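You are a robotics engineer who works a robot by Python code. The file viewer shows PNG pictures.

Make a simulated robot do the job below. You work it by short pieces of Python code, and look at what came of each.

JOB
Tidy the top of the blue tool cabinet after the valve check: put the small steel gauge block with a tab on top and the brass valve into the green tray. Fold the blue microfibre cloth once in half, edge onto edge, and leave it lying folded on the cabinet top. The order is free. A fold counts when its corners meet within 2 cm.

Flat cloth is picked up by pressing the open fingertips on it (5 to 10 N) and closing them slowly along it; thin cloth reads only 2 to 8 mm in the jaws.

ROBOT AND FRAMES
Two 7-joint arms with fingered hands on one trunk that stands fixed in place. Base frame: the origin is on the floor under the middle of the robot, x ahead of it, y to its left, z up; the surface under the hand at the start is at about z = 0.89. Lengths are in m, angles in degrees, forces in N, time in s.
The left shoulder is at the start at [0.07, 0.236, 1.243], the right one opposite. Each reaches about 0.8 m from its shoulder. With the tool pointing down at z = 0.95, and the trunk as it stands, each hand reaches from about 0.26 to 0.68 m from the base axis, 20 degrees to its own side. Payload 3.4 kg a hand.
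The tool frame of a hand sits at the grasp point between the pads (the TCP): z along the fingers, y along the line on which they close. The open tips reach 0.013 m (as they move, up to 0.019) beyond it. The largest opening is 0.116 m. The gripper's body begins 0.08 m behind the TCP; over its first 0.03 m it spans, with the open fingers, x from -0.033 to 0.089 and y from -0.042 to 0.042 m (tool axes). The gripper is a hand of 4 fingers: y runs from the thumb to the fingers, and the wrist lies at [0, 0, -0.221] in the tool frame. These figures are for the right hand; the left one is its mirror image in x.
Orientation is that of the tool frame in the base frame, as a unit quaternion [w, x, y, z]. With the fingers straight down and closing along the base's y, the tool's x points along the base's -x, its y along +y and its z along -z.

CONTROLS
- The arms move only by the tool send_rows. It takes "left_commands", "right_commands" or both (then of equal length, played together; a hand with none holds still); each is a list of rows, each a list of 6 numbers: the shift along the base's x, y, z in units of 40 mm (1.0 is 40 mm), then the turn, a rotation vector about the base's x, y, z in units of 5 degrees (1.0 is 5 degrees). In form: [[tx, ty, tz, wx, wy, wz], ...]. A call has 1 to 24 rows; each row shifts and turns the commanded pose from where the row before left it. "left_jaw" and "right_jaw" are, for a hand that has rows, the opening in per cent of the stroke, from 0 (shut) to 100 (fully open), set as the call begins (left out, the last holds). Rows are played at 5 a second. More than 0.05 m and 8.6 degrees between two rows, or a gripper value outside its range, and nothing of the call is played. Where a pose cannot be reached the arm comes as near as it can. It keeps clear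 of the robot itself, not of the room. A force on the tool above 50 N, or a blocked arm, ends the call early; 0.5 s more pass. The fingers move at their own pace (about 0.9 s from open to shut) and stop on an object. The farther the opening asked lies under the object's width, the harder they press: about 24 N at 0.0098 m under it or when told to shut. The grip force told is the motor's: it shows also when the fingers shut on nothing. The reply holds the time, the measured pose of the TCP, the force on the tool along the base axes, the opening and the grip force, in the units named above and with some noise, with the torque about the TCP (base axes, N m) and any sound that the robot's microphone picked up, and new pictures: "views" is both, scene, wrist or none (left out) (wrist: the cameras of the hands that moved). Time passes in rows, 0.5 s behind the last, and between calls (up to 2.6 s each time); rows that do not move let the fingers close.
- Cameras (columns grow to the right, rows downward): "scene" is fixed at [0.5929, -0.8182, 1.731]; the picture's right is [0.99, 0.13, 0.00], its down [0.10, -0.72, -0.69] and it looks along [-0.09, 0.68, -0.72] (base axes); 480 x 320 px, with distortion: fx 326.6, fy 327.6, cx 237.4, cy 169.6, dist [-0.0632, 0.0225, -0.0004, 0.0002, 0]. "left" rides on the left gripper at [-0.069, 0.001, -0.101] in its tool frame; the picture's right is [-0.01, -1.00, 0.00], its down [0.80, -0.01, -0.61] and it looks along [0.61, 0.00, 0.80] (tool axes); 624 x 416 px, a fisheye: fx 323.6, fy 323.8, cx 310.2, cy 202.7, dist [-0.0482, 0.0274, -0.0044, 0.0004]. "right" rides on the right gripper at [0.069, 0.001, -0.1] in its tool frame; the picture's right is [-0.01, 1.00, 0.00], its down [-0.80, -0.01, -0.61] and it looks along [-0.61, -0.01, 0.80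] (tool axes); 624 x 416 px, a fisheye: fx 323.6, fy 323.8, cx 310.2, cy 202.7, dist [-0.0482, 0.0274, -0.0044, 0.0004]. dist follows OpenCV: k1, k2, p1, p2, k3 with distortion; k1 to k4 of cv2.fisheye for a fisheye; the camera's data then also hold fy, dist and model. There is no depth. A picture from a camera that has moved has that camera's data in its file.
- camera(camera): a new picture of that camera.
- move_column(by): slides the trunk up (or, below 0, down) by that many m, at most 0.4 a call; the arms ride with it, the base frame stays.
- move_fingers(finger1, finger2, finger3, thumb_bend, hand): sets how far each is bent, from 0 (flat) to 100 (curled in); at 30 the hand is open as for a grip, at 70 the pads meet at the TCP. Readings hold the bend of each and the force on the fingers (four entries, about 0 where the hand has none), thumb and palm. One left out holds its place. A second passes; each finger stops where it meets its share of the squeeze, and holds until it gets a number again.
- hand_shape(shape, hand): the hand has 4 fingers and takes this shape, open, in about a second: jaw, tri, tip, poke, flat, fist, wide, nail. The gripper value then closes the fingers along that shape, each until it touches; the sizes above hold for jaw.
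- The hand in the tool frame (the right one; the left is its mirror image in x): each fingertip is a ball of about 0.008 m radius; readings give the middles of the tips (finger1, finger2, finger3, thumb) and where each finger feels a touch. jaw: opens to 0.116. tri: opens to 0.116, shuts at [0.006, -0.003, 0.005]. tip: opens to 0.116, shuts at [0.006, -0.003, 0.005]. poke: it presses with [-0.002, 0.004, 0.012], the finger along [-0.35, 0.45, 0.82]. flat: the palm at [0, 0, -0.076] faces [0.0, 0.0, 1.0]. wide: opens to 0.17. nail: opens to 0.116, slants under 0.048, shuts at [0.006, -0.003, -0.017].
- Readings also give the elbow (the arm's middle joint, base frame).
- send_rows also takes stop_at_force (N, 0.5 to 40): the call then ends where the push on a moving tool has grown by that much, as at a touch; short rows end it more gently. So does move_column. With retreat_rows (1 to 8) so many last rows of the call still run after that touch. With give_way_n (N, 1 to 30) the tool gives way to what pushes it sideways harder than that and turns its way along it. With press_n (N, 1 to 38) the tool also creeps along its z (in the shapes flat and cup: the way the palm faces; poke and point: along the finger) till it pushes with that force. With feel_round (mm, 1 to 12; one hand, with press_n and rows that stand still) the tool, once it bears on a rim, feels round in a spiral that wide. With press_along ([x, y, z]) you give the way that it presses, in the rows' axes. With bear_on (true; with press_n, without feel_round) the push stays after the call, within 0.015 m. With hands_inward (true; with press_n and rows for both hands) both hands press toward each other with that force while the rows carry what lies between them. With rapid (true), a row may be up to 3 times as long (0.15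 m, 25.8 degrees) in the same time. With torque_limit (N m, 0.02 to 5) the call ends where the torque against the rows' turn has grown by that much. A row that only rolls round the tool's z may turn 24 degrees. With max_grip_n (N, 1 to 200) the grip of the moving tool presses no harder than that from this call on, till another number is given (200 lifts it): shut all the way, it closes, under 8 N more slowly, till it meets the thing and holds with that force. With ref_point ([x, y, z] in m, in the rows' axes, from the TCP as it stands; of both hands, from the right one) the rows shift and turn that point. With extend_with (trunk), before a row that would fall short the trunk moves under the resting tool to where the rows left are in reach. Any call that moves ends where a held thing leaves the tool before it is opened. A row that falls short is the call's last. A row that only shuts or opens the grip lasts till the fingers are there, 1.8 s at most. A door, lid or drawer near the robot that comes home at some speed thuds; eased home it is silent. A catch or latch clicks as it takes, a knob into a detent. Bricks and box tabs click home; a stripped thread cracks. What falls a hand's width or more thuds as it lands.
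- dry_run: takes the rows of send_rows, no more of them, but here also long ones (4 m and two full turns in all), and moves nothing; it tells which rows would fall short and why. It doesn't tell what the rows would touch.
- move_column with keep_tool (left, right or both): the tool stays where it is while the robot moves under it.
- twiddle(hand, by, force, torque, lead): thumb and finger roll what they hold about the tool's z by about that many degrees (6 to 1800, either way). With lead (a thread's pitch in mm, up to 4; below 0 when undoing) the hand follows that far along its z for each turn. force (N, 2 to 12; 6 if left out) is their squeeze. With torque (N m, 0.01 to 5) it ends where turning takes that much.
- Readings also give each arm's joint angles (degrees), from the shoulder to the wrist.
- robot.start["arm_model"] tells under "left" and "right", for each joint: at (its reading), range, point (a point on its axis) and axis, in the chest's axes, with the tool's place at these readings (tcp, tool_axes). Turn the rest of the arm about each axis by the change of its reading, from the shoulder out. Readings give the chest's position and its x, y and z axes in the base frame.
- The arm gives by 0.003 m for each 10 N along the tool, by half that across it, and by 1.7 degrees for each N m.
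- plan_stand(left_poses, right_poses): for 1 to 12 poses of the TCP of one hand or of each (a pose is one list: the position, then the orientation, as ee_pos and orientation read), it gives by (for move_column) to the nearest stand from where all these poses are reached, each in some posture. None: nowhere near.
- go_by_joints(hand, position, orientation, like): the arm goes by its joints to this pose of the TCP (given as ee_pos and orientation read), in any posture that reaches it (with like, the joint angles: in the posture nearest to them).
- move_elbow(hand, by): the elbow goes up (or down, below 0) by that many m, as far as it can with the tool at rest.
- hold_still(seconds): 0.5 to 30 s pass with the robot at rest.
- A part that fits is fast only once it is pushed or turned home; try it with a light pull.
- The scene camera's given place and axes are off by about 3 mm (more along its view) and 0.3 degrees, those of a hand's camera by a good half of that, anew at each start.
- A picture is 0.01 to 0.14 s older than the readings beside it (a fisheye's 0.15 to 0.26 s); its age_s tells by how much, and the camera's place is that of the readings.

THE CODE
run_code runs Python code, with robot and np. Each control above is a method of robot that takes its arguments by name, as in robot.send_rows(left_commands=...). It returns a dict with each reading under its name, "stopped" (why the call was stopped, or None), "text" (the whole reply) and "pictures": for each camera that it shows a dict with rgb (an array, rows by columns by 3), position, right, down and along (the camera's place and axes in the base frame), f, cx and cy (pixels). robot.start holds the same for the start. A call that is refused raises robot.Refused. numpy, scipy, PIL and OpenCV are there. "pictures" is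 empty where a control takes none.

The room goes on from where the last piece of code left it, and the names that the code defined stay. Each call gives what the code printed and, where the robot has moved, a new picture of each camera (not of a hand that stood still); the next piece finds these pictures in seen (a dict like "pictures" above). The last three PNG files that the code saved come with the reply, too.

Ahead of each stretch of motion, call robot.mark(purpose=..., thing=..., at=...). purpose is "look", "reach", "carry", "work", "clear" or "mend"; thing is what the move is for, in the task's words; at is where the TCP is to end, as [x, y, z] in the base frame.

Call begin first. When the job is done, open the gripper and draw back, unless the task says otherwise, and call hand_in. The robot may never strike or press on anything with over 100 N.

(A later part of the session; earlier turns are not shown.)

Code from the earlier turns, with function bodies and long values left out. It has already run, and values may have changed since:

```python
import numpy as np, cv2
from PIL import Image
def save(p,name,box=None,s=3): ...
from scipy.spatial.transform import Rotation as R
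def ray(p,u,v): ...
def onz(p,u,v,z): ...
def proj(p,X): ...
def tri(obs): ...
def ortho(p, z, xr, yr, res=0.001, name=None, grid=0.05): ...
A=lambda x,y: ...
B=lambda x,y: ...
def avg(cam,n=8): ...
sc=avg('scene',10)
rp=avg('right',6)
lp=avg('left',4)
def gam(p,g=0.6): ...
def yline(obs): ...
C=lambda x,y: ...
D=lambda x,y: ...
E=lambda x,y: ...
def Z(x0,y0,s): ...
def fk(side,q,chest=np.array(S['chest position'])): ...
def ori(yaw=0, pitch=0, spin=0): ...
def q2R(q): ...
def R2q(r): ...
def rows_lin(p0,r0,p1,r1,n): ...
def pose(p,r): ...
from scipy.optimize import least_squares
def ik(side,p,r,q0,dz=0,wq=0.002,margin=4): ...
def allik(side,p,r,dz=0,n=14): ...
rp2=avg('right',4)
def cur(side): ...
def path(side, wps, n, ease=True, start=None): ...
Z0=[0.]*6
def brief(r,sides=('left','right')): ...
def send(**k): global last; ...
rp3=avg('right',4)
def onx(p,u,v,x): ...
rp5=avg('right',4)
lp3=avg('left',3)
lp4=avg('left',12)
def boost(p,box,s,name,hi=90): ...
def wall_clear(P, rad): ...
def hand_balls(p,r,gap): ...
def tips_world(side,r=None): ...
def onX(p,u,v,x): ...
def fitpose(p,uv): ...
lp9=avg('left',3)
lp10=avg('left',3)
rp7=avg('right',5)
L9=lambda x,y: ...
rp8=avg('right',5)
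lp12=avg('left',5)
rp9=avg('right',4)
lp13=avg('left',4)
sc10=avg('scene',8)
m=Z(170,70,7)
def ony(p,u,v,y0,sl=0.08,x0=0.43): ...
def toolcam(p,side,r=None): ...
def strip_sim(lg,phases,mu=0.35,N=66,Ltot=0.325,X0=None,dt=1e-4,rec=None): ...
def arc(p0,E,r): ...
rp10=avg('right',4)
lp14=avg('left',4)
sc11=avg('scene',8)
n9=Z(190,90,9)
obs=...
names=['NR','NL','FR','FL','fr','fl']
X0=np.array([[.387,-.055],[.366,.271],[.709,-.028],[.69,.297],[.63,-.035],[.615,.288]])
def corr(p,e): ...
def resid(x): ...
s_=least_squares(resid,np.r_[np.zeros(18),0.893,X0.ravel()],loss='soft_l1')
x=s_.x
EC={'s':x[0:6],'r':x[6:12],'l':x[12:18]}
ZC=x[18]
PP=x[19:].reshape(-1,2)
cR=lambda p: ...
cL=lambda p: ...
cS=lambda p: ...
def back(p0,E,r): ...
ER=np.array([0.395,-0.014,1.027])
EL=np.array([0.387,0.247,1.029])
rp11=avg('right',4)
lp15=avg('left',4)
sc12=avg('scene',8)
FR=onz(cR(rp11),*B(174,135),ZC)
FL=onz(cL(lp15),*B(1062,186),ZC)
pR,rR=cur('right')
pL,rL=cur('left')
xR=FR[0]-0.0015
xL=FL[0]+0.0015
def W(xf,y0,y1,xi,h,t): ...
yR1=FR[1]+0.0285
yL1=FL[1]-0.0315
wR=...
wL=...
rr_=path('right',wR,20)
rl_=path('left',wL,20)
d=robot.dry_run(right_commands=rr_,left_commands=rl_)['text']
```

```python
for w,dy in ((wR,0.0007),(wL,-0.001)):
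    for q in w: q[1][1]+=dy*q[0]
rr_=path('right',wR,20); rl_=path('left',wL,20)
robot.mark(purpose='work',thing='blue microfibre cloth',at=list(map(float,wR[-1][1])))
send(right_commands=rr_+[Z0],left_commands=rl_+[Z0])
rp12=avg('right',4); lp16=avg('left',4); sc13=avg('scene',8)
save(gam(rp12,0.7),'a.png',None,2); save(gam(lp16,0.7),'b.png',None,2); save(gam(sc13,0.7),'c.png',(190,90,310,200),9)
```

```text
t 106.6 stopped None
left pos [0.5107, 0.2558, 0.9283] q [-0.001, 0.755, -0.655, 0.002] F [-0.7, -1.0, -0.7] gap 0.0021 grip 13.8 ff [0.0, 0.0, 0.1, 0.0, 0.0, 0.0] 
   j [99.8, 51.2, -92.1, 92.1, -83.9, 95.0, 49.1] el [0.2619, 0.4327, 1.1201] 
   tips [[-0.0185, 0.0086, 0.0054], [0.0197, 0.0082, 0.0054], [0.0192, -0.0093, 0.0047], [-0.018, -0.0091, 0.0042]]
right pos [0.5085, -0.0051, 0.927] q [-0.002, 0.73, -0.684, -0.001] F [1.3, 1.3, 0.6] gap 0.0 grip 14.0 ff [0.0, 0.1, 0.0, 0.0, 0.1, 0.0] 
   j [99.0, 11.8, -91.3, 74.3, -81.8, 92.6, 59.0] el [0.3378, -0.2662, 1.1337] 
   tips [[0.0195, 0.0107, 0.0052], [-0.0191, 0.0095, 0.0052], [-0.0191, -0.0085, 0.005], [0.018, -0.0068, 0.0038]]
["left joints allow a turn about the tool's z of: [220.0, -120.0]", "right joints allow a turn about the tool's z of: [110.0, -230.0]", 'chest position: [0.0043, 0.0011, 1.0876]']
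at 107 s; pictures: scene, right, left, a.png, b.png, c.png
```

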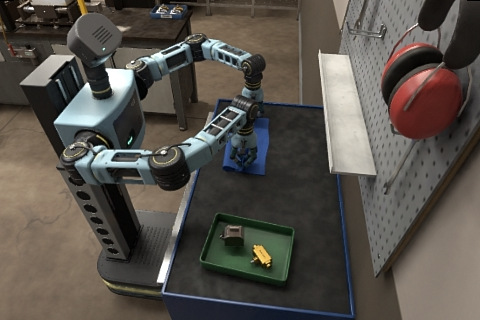

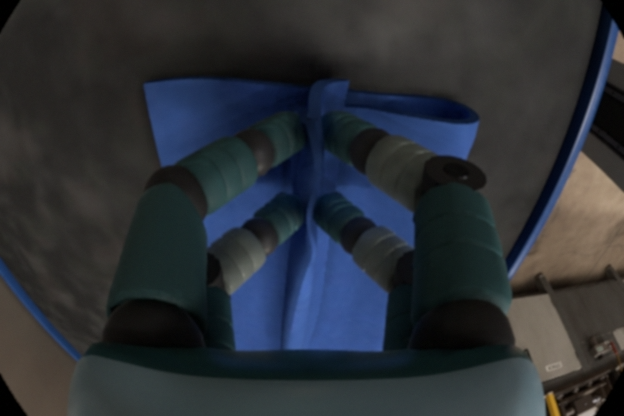

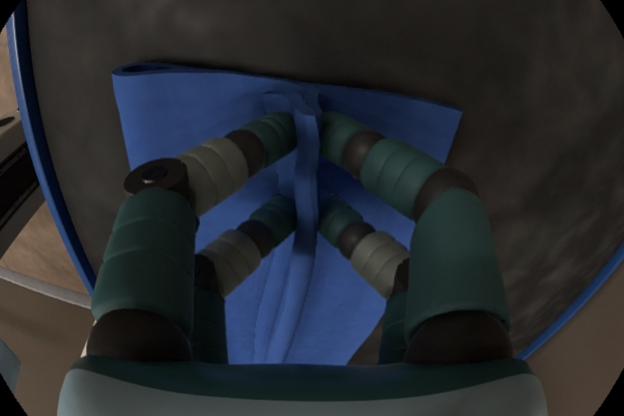

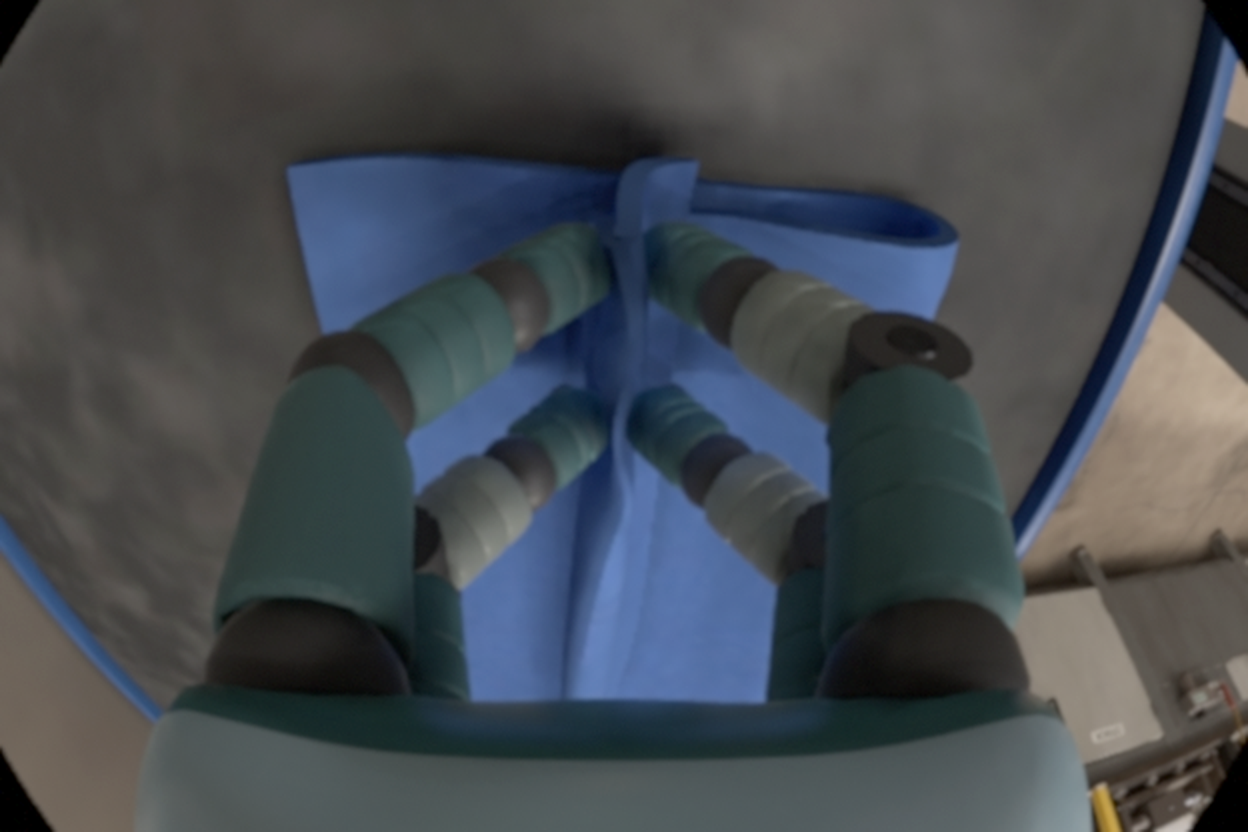

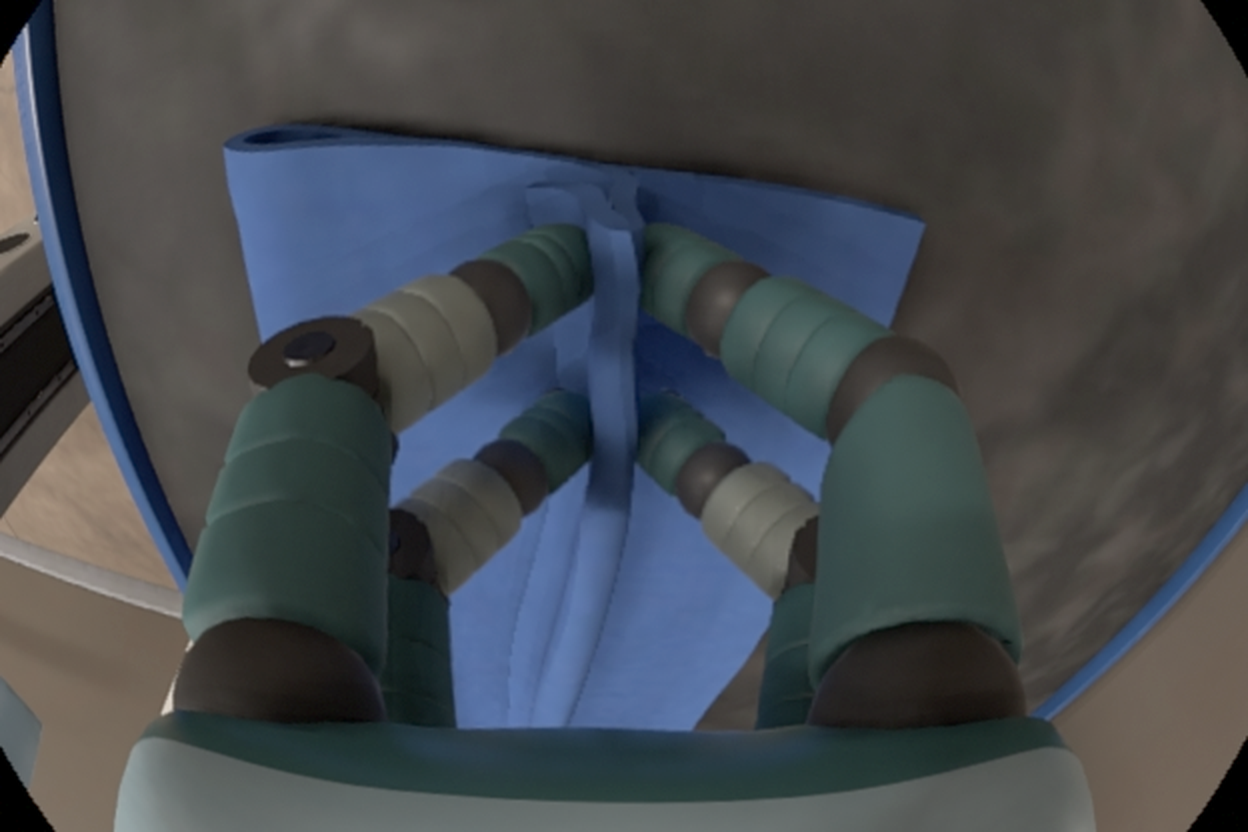

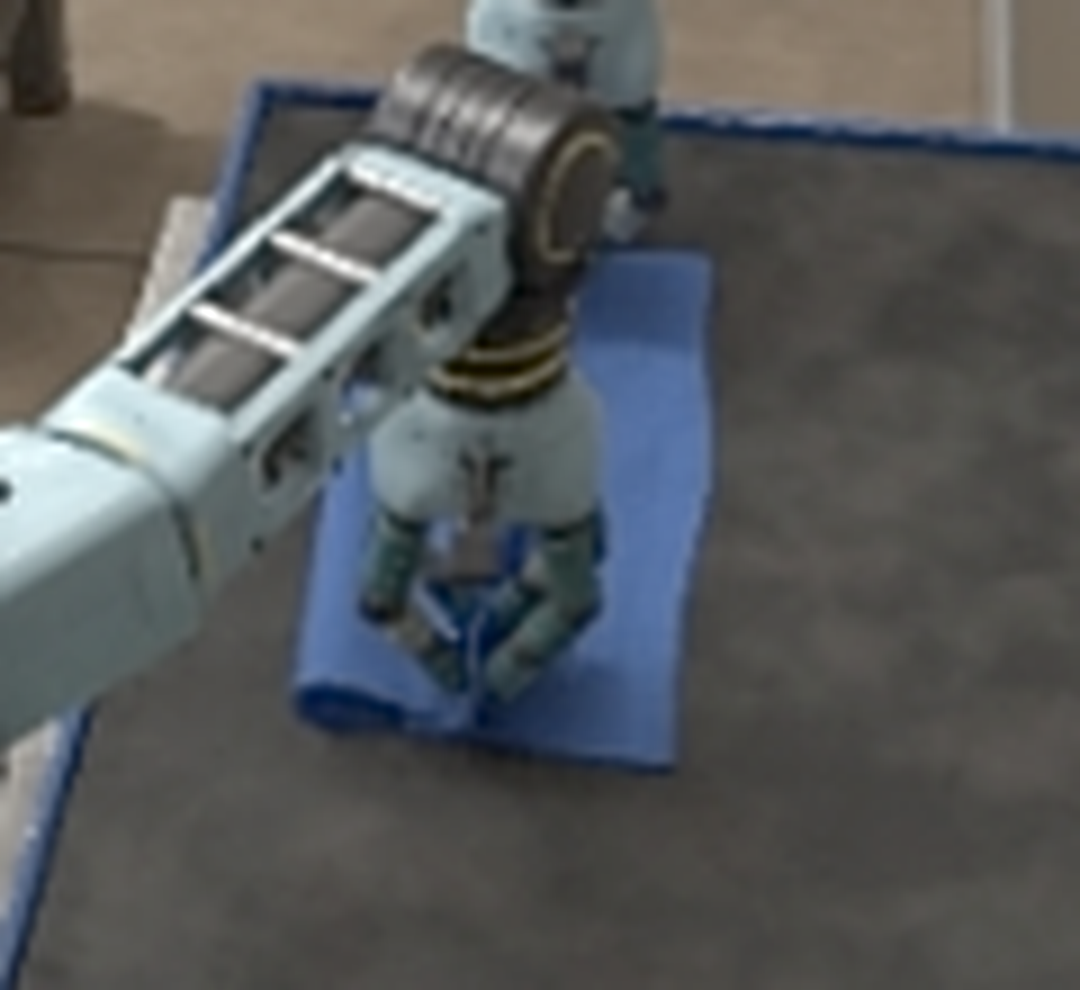

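```python
r_,l_,s_=cR(rp12),cL(lp16),cS(sc13)
print('far',onz(r_,*B(287,168),ZC),onz(l_,*B(926,223),ZC))
print('right apex',tri([(r_,*B(959,238)),(s_,*n9(291,697))]),[onz(r_,*B(959,238),z).round(4) for z in (0.902,0.906)])
print('right loop top',tri([(r_,*B(925,247)),(s_,*n9(325,682))]))
print('left apex',[onz(l_,*B(224,147),z).round(4) for z in (0.899,0.902)])
print('right flap tip',tri([(r_,*B(699,160)),(s_,*n9(428,728))]))
save(gam(rp12,0.6),'a.png',(270,60,490,160),6); save(gam(lp16,0.6),'b.png',(105,50,345,150),6)
```

```text
far [ 0.58602842 -0.03752291  0.89547793] [0.58311274 0.28711803 0.89547793]
right apex (array([ 0.4361, -0.0326,  0.9087]), [0.0008, 0.0008]) [array([ 0.4327, -0.0307,  0.902 ]), array([ 0.4352, -0.0321,  0.906 ])]
right loop top (array([ 0.45  , -0.0332,  0.9194]), [0.0009, 0.0009])
left apex [array([0.4207, 0.286 , 0.899 ]), array([0.4226, 0.2868, 0.902 ])]
right flap tip (array([ 0.4933, -0.0424,  0.9094]), [0.0024, 0.0024])
at 107 s; pictures: a.png, b.png
```

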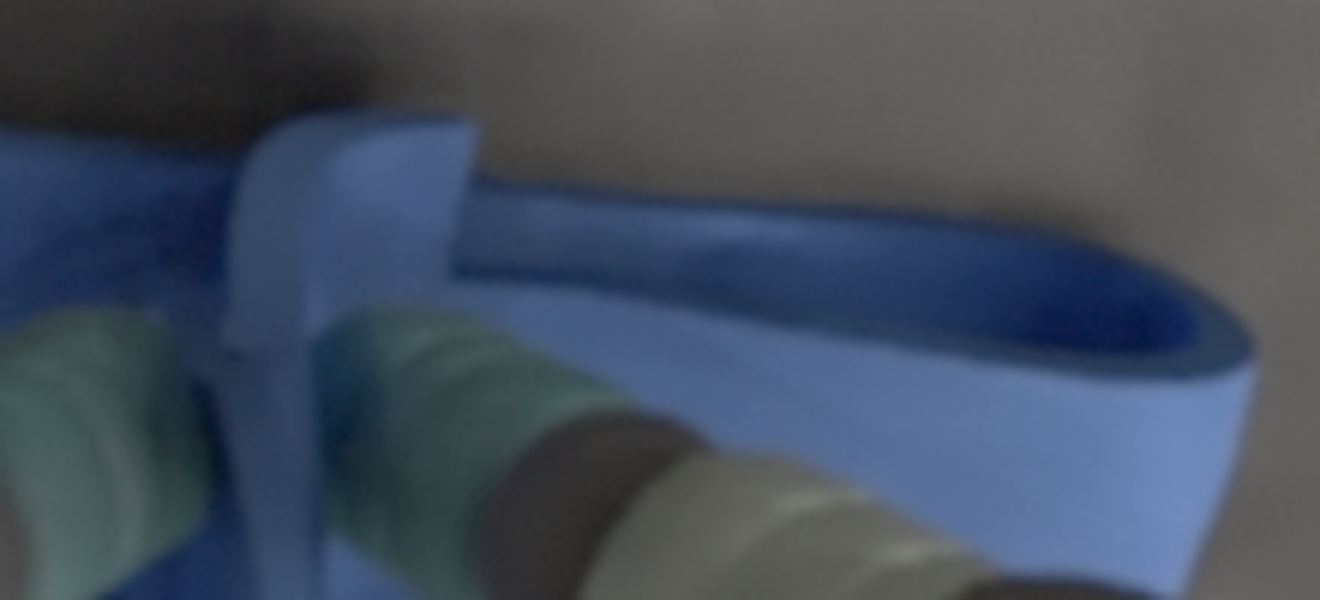

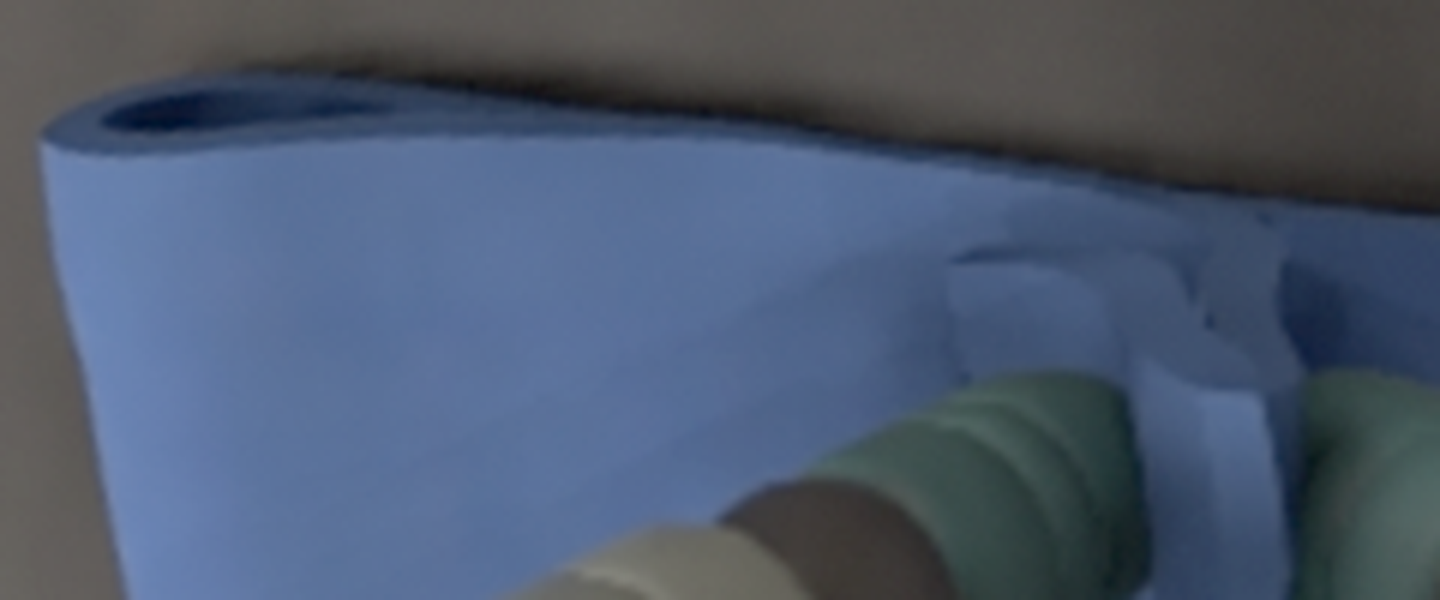

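```python
robot.mark(purpose='work',thing='blue microfibre cloth',at=[0.54,-0.005,0.929])
rr_=[[0.2,0.004,0.01,0,0,0]]*4; rl_=[[0.22,0.006,0.005,0,0,0]]*4
send(right_commands=rr_+[Z0,Z0],left_commands=rl_+[Z0,Z0],right_jaw=72,left_jaw=72)
rp13=avg('right',4); lp17=avg('left',4); sc14=avg('scene',8)
save(gam(rp13,0.7),'a.png',None,2); save(gam(lp17,0.7),'b.png',None,2); save(gam(sc14,0.7),'c.png',(190,90,310,200),9)
```

```text
t 107.9 stopped None
left pos [0.5457, 0.2561, 0.9292] q [0.0, 0.755, -0.655, 0.001] F [-0.2, -0.2, 1.0] gap 0.0822 grip 0.1 ff [0.0, 0.1, 0.0, 0.0, 0.1, 0.0] 
   j [101.3, 45.0, -94.7, 80.7, -82.9, 94.3, 43.7] el [0.2784, 0.4086, 1.1233] 
   tips [[-0.0193, 0.0504, 0.0052], [0.0195, 0.0495, 0.0049], [0.0191, -0.0497, 0.0044], [-0.0185, -0.0503, 0.0037]]
right pos [0.5405, -0.0057, 0.9299] q [-0.002, 0.73, -0.684, -0.001] F [0.2, 0.0, -0.6] gap 0.0827 grip 0.1 ff [0.0, 0.0, 0.0, 0.0, 0.1, 0.0] 
   j [99.0, 7.0, -91.3, 62.2, -82.0, 93.6, 51.8] el [0.3436, -0.2396, 1.1244] 
   tips [[0.0195, 0.0494, 0.004], [-0.0185, 0.0498, 0.0046], [-0.019, -0.0509, 0.0043], [0.0181, -0.0502, 0.0052]]
["left joints allow a turn about the tool's z of: [210.0, -130.0]", "right joints allow a turn about the tool's z of: [120.0, -220.0]", 'chest position: [0.003, 0.0011, 1.0844]']
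at 108 s; pictures: scene, right, left, a.png, b.png, c.png
```

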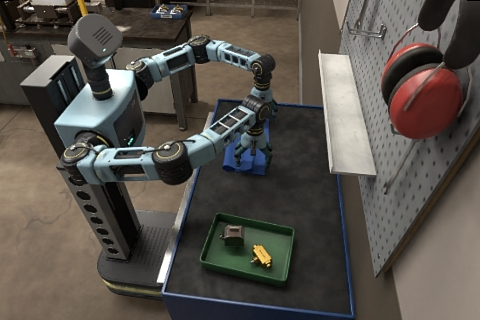

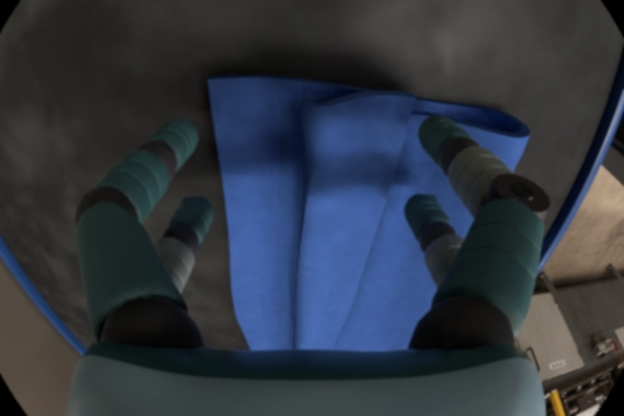

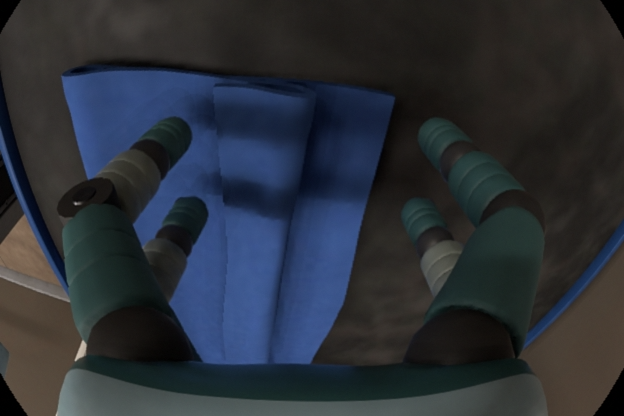

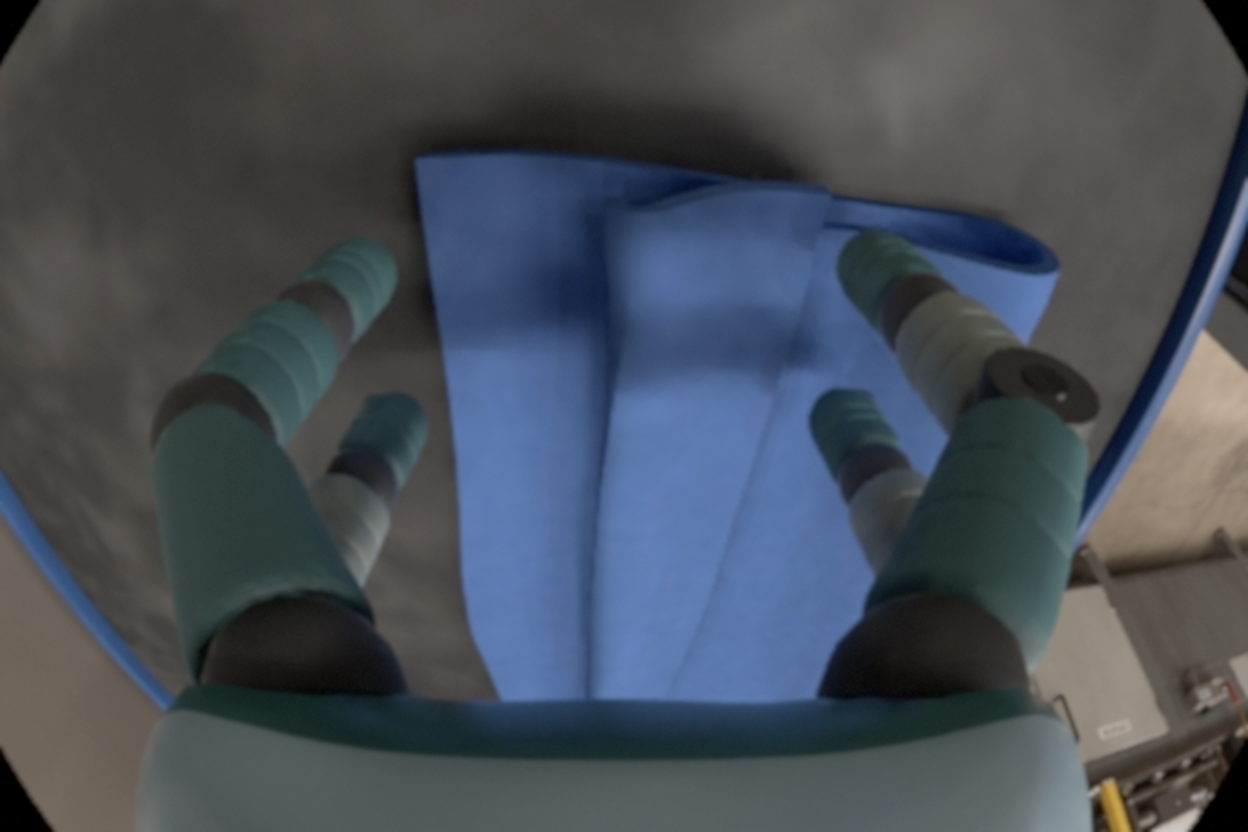

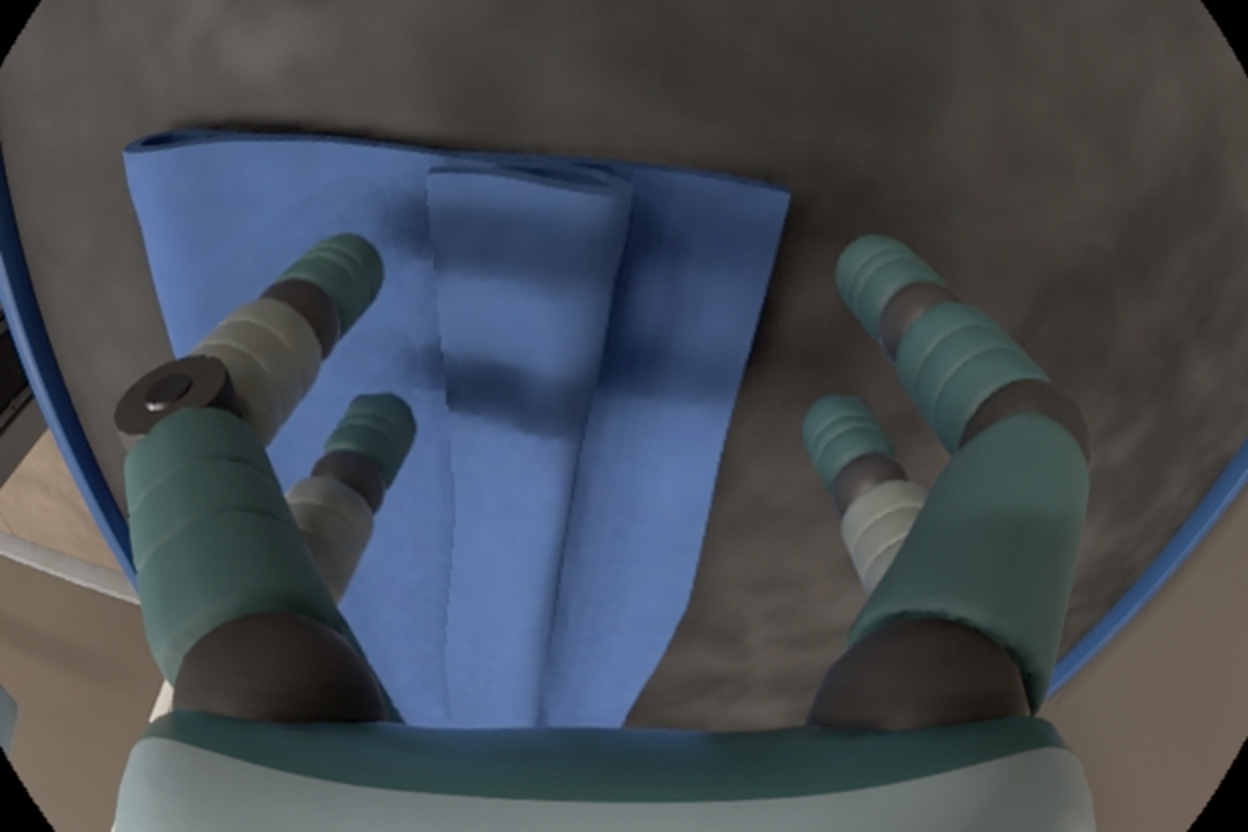

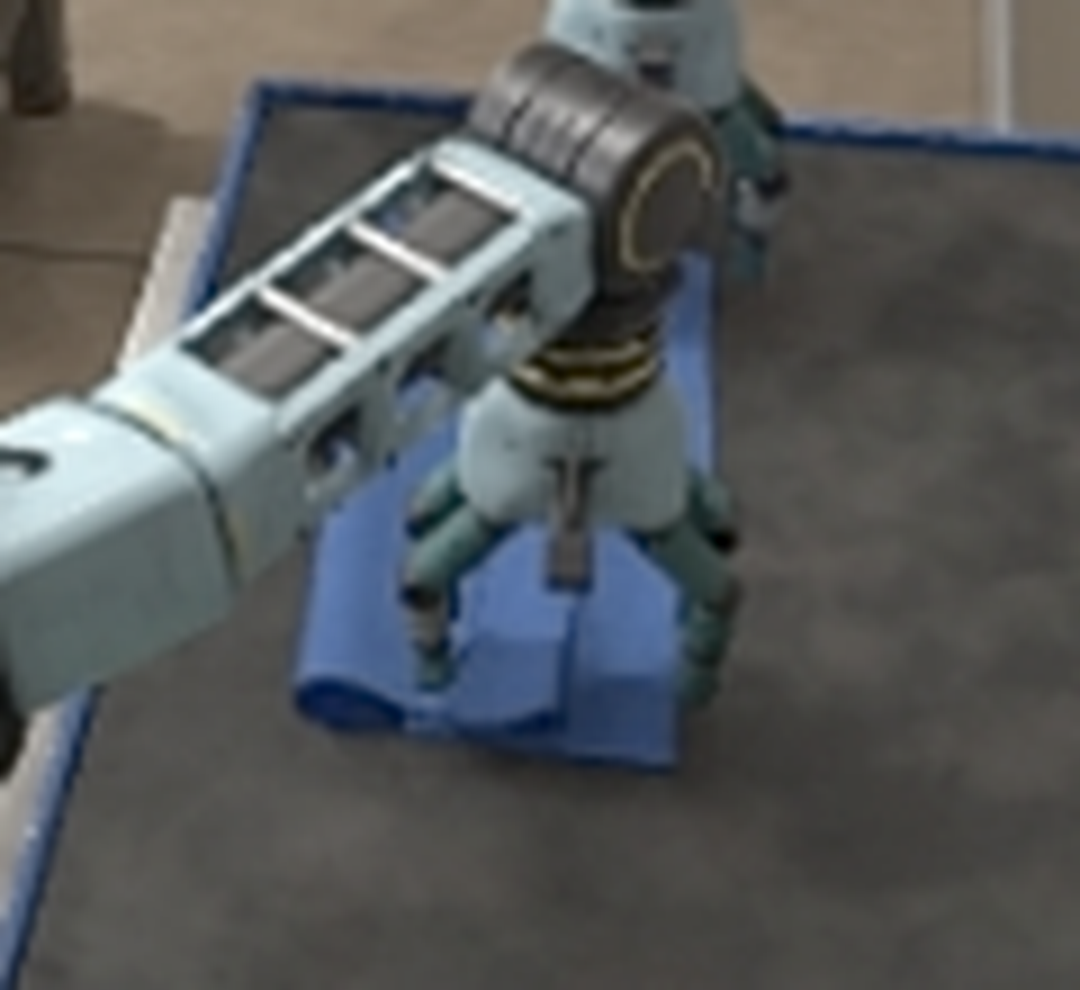

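```python
ortho(gam(cR(rp13),0.7),0.901,(0.42,0.62),(-0.06,0.14),0.0002,'a.png',0.02)
ortho(gam(cL(lp17),0.7),0.901,(0.41,0.61),(0.11,0.31),0.0002,'b.png',0.02)
print('flap corner R',tri([(cR(rp13),*B(832,190)),(cS(sc14),*n9(450,722))]))
print('crease R',tri([(cR(rp13),*B(607,210)),(cS(sc14),*n9(566,715))]))
print(tips_world('right').round(4),tips_world('left').round(4))
```

```text
flap corner R (array([ 0.4994, -0.0368,  0.9078]), [0.0008, 0.0008])
crease R (array([ 0.5443, -0.0302,  0.9117]), [0.0011, 0.0011])
[[ 0.4925 -0.0284  0.9257]
 [ 0.4896  0.0095  0.9253]
 [ 0.5901  0.0166  0.9258]
 [ 0.5918 -0.0205  0.9247]] [[0.4931 0.2681 0.9239]
 [0.4995 0.2298 0.9243]
 [0.5976 0.2442 0.9249]
 [0.5929 0.2815 0.9255]]
at 108 s; pictures: a.png, b.png
```

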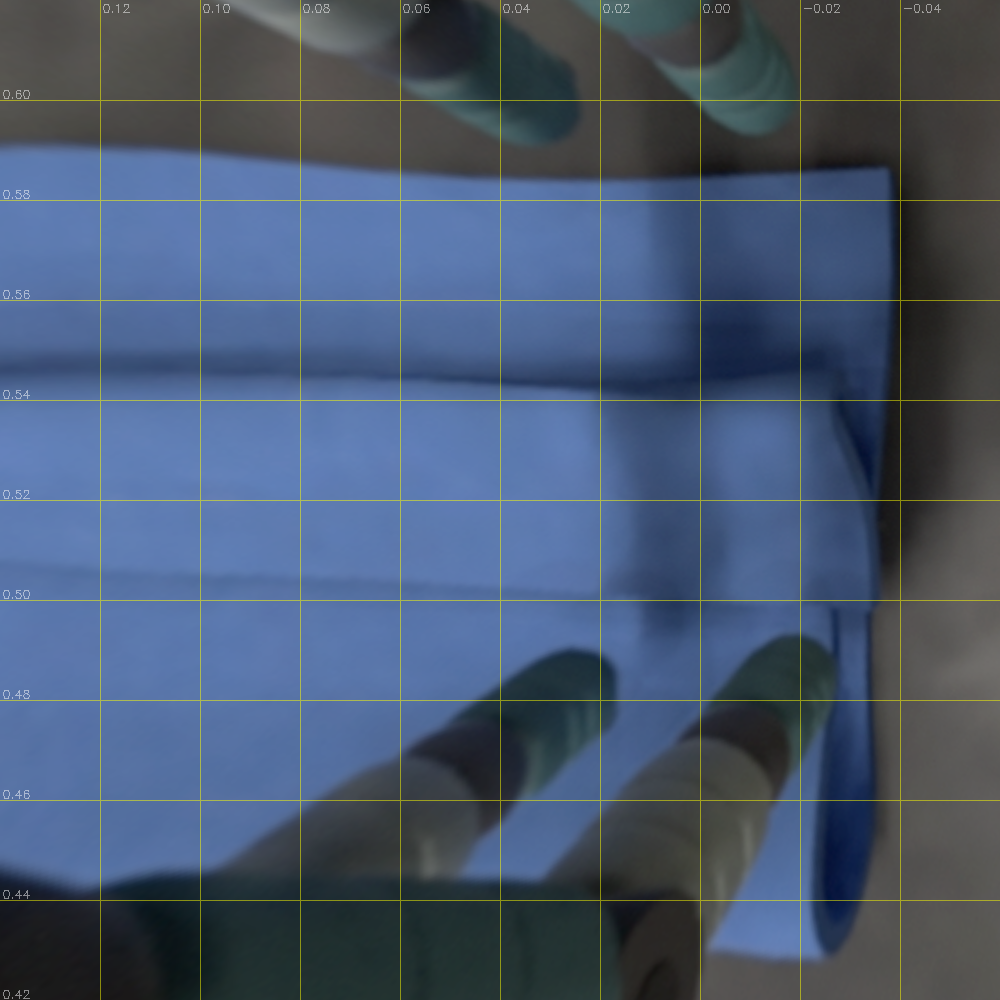

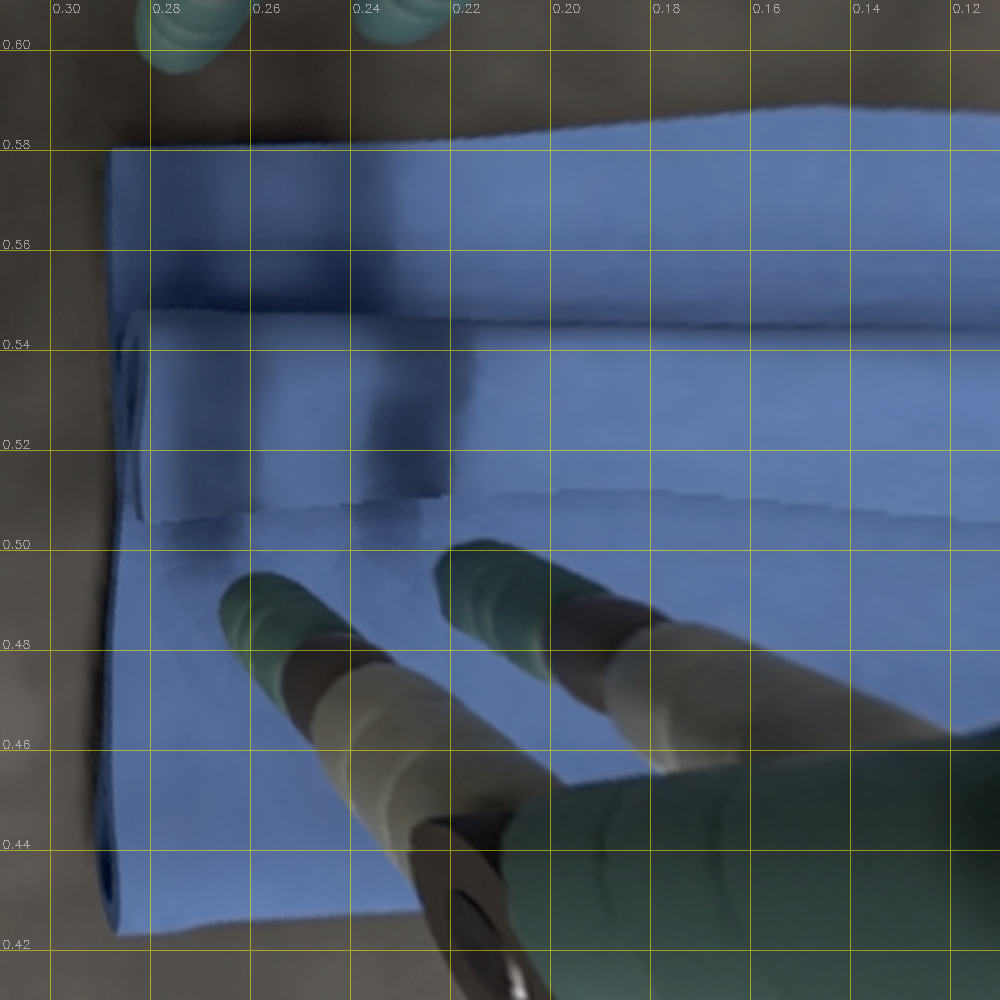

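```python
RB={'right':ori(0,12,92),'left':ori(0,12,95)}
def tcp_for(side,near,zb,half=0.029):
    return np.array([near[0],near[1],zb+0.008])-RB[side].apply([0,half,0.0047])
TR=tcp_for('right',(0.506,0.0),0.9015); TL=tcp_for('left',(0.5155,0.247),0.9015); print(TR,TL)
rr_=path('right',[(0.6,TR+[0,0,0.011],RB['right']),(1,TR,RB['right'])],7); rl_=path('left',[(0.6,TL+[0,0,0.011],RB['left']),(1,TL,RB['left'])],7)
d=robot.dry_run(right_commands=rr_+[[0.9,0,0,0,0,0]]*2,left_commands=rl_+[[0.9,0,0,0,0,0]]*2)['text']; print(d); assert d.startswith('every')
robot.mark(purpose='work',thing='blue microfibre cloth',at=list(map(float,TR+[0.07,0,0])))
send(right_commands=rr_+[Z0,Z0],left_commands=rl_+[Z0,Z0],right_jaw=37,left_jaw=37,views='both')
print(tips_world('right').round(4),tips_world('left').round(4))
def show():
    global rp_,lp_,sc_
    rp_=avg('right',4); lp_=avg('left',4); sc_=avg('scene',8)
    save(gam(rp_,0.6),'a.png',(150,40,560,300),3); save(gam(lp_,0.6),'b.png',(70,40,480,300),3); save(gam(sc_,0.7),'c.png',(205,100,305,195),10)
show()
```

```text
[0.53337182 0.00101209 0.92012306] [0.54278115 0.24952752 0.92010379]
every row is in reach
left fingertips at the last pose, as now bent (base frame): [[0.566, 0.265, 0.904], [0.571, 0.227, 0.905], [0.667, 0.235, 0.925], [0.664, 0.273, 0.926]]
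right fingertips at the last pose, as now bent (base frame): [[0.559, -0.019, 0.905], [0.558, 0.019, 0.903], [0.655, 0.023, 0.925], [0.657, -0.014, 0.924]]
t 109.9 stopped None
left pos [0.5434, 0.2499, 0.9195] q [-0.071, 0.733, -0.672, 0.076] F [0.2, 0.6, 0.4] gap 0.0434 grip 0.0 ff [0.0, 0.0, 0.1, 0.0, 0.1, 0.1] 
   j [100.9, 52.7, -94.7, 96.5, -91.7, 84.5, 48.8] el [0.2561, 0.4355, 1.1175] 
   tips [[-0.0194, 0.0295, 0.0038], [0.0199, 0.0287, 0.0037], [0.0195, -0.0298, 0.0038], [-0.0186, -0.0299, 0.0058]]
right pos [0.5343, 0.0024, 0.9187] q [-0.07, 0.716, -0.69, 0.073] F [0.2, 0.1, 1.6] gap 0.0432 grip 0.1 ff [0.0, 0.0, 0.1, 0.0, 0.0, 0.0] 
   j [100.3, 12.3, -94.0, 79.1, -90.6, 85.5, 64.8] el [0.3399, -0.2639, 1.1326] 
   tips [[0.0184, 0.029, 0.005], [-0.0196, 0.0285, 0.0053], [-0.02, -0.029, 0.0037], [0.0177, -0.0301, 0.0044]]
["left joints allow a turn about the tool's z of: [220.0, -120.0]", "right joints allow a turn about the tool's z of: [100.0, -230.0]", 'chest position: [0.0026, 0.0011, 1.0844]']
[[ 0.5076 -0.0171  0.9081]
 [ 0.5068  0.0209  0.9076]
 [ 0.5627  0.0235  0.9208]
 [ 0.5653 -0.0142  0.9206]] [[0.5138 0.2667 0.9094]
 [0.5179 0.2276 0.9103]
 [0.5749 0.2331 0.9222]
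 [0.5722 0.271  0.9197]]
at 110 s; pictures: scene, right, left, a.png, b.png, c.png
```

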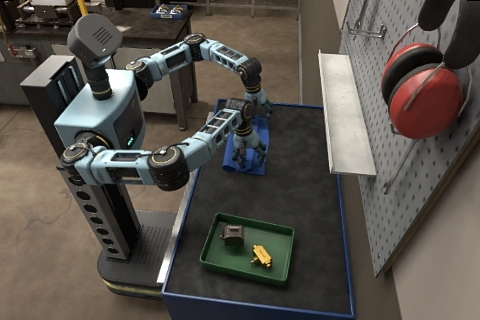

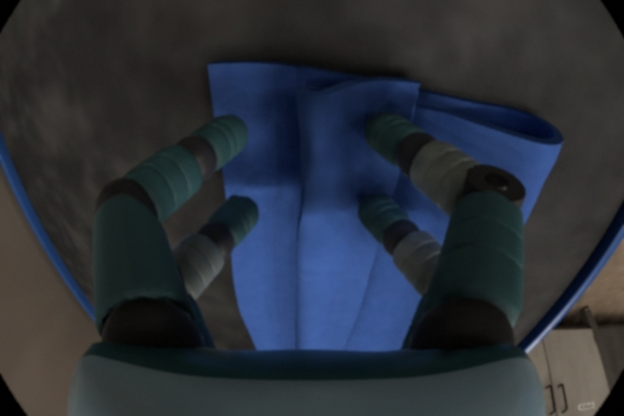

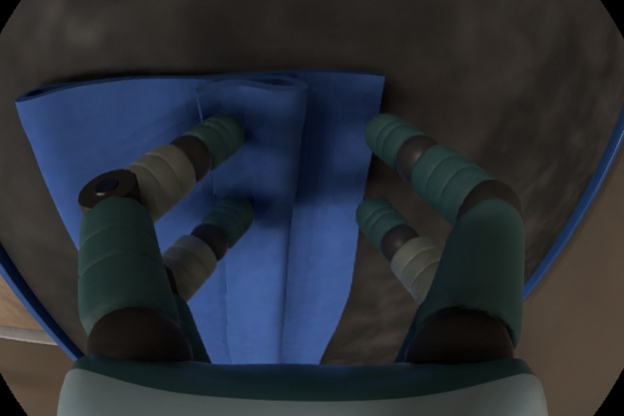

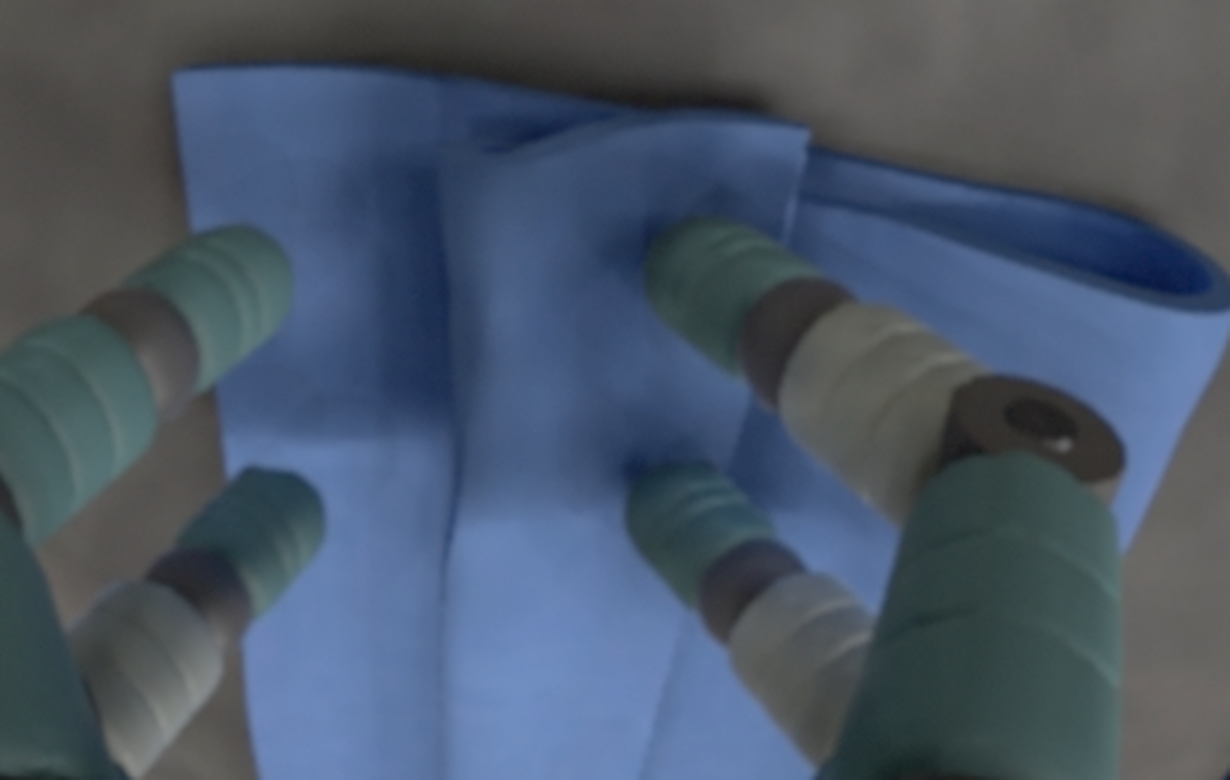

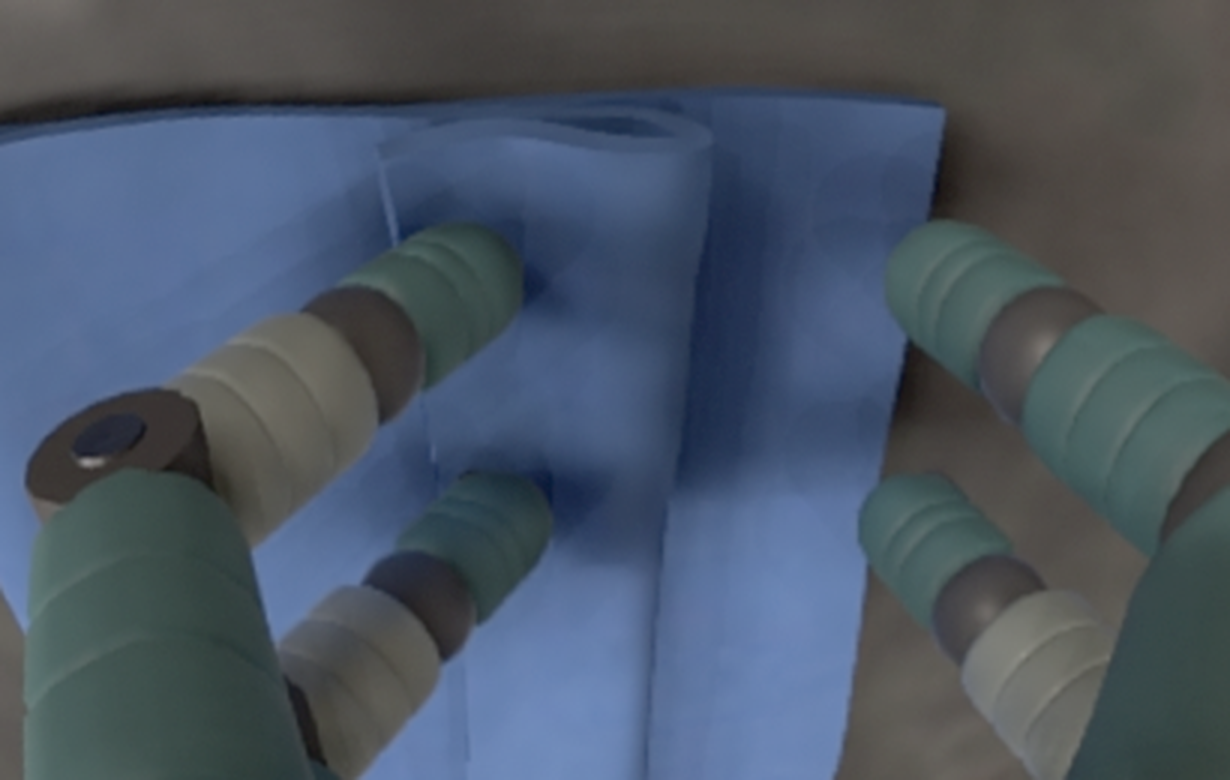

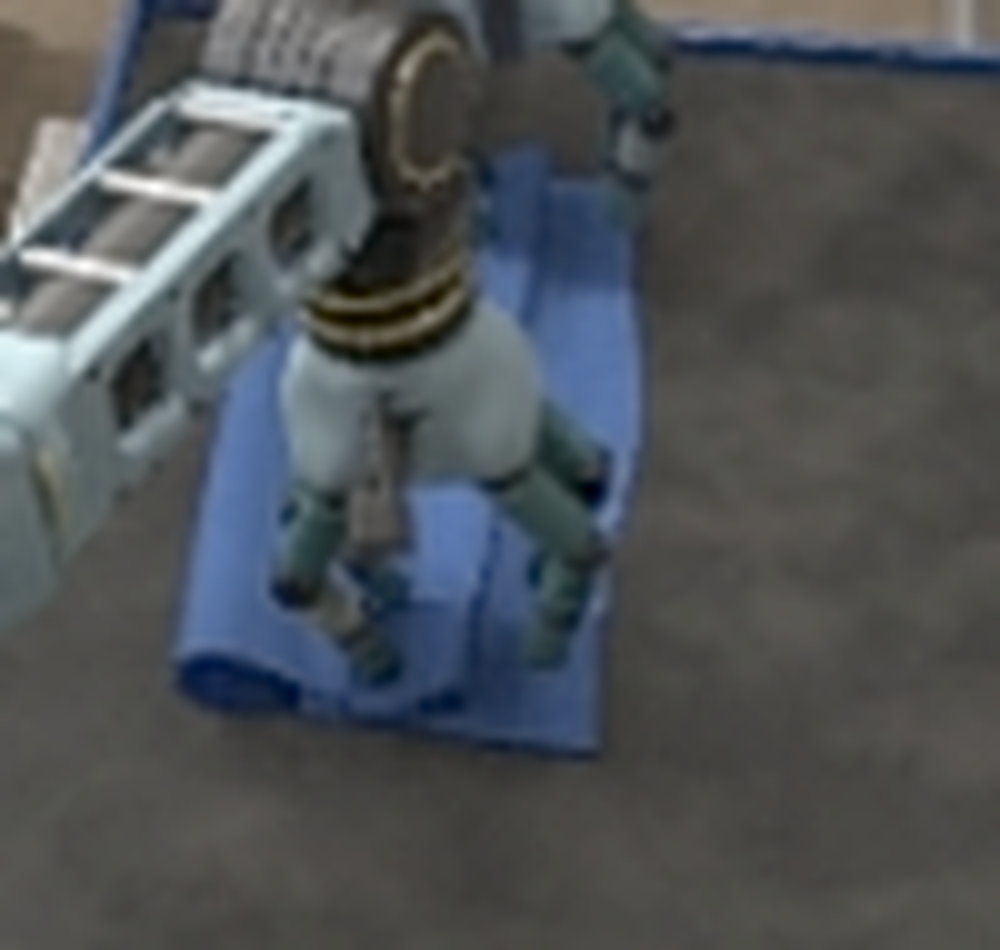

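```python
send(right_commands=[[0.1,0,0.03,0,0,0],[0.15,0,0,0,0,0],[0.15,0,0,0,0,0],Z0],left_commands=[[0.1,0,0,0,0,0],[0.15,0,0,0,0,0],[0.15,0,0,0,0,0],Z0])
print(tips_world('right').round(4),tips_world('left').round(4))
show()
def orth2():
    a1=ortho(gam(cR(rp_),0.65),0.898,(0.40,0.64),(-0.06,0.06),0.00025,'t1.png',0.02)
    a2=ortho(gam(cL(lp_),0.65),0.898,(0.40,0.64),(0.19,0.31),0.00025,'t2.png',0.02)
    Image.fromarray(np.hstack([np.array(Image.open('t2.png'))[:960],np.array(Image.open('t1.png'))[:960]])).save('c.png')
    import os; os.remove('t1.png'); os.remove('t2.png')
orth2()
```

```text
t 112.0 stopped None
left pos [0.5597, 0.2502, 0.9203] q [-0.071, 0.733, -0.672, 0.076] F [-1.4, -0.8, 1.3] gap 0.0435 grip 0.0 ff [0.0, 0.0, 0.0, 0.0, 0.0, 0.0] 
   j [100.3, 50.2, -94.5, 91.9, -91.6, 84.2, 46.7] el [0.266, 0.4279, 1.1189] 
   tips [[-0.019, 0.0299, 0.0042], [0.0182, 0.0301, 0.0054], [0.0195, -0.0298, 0.0038], [-0.0186, -0.0299, 0.0058]]
right pos [0.5498, 0.0022, 0.9198] q [-0.071, 0.717, -0.69, 0.074] F [0.4, -0.2, 1.1] gap 0.0434 grip 0.0 ff [0.0, 0.0, 0.0, 0.1, 0.1, 0.0] 
   j [100.0, 10.5, -94.0, 74.2, -90.7, 85.2, 61.7] el [0.3401, -0.2611, 1.1314] 
   tips [[0.0184, 0.029, 0.005], [-0.0196, 0.0285, 0.0053], [-0.02, -0.029, 0.0037], [0.0177, -0.0301, 0.0044]]
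["left joints allow a turn about the tool's z of: [210.0, -120.0]", "right joints allow a turn about the tool's z of: [110.0, -230.0]", 'chest position: [0.0032, 0.0005, 1.0843]']
[[ 0.5231 -0.0173  0.9091]
 [ 0.5223  0.0207  0.9086]
 [ 0.5782  0.0233  0.9219]
 [ 0.5808 -0.0143  0.9218]] [[0.5298 0.2666 0.9097]
 [0.533  0.2295 0.9091]
 [0.5912 0.2334 0.923 ]
 [0.5885 0.2713 0.9205]]
at 112 s; pictures: scene, right, left, a.png, b.png, c.png
```

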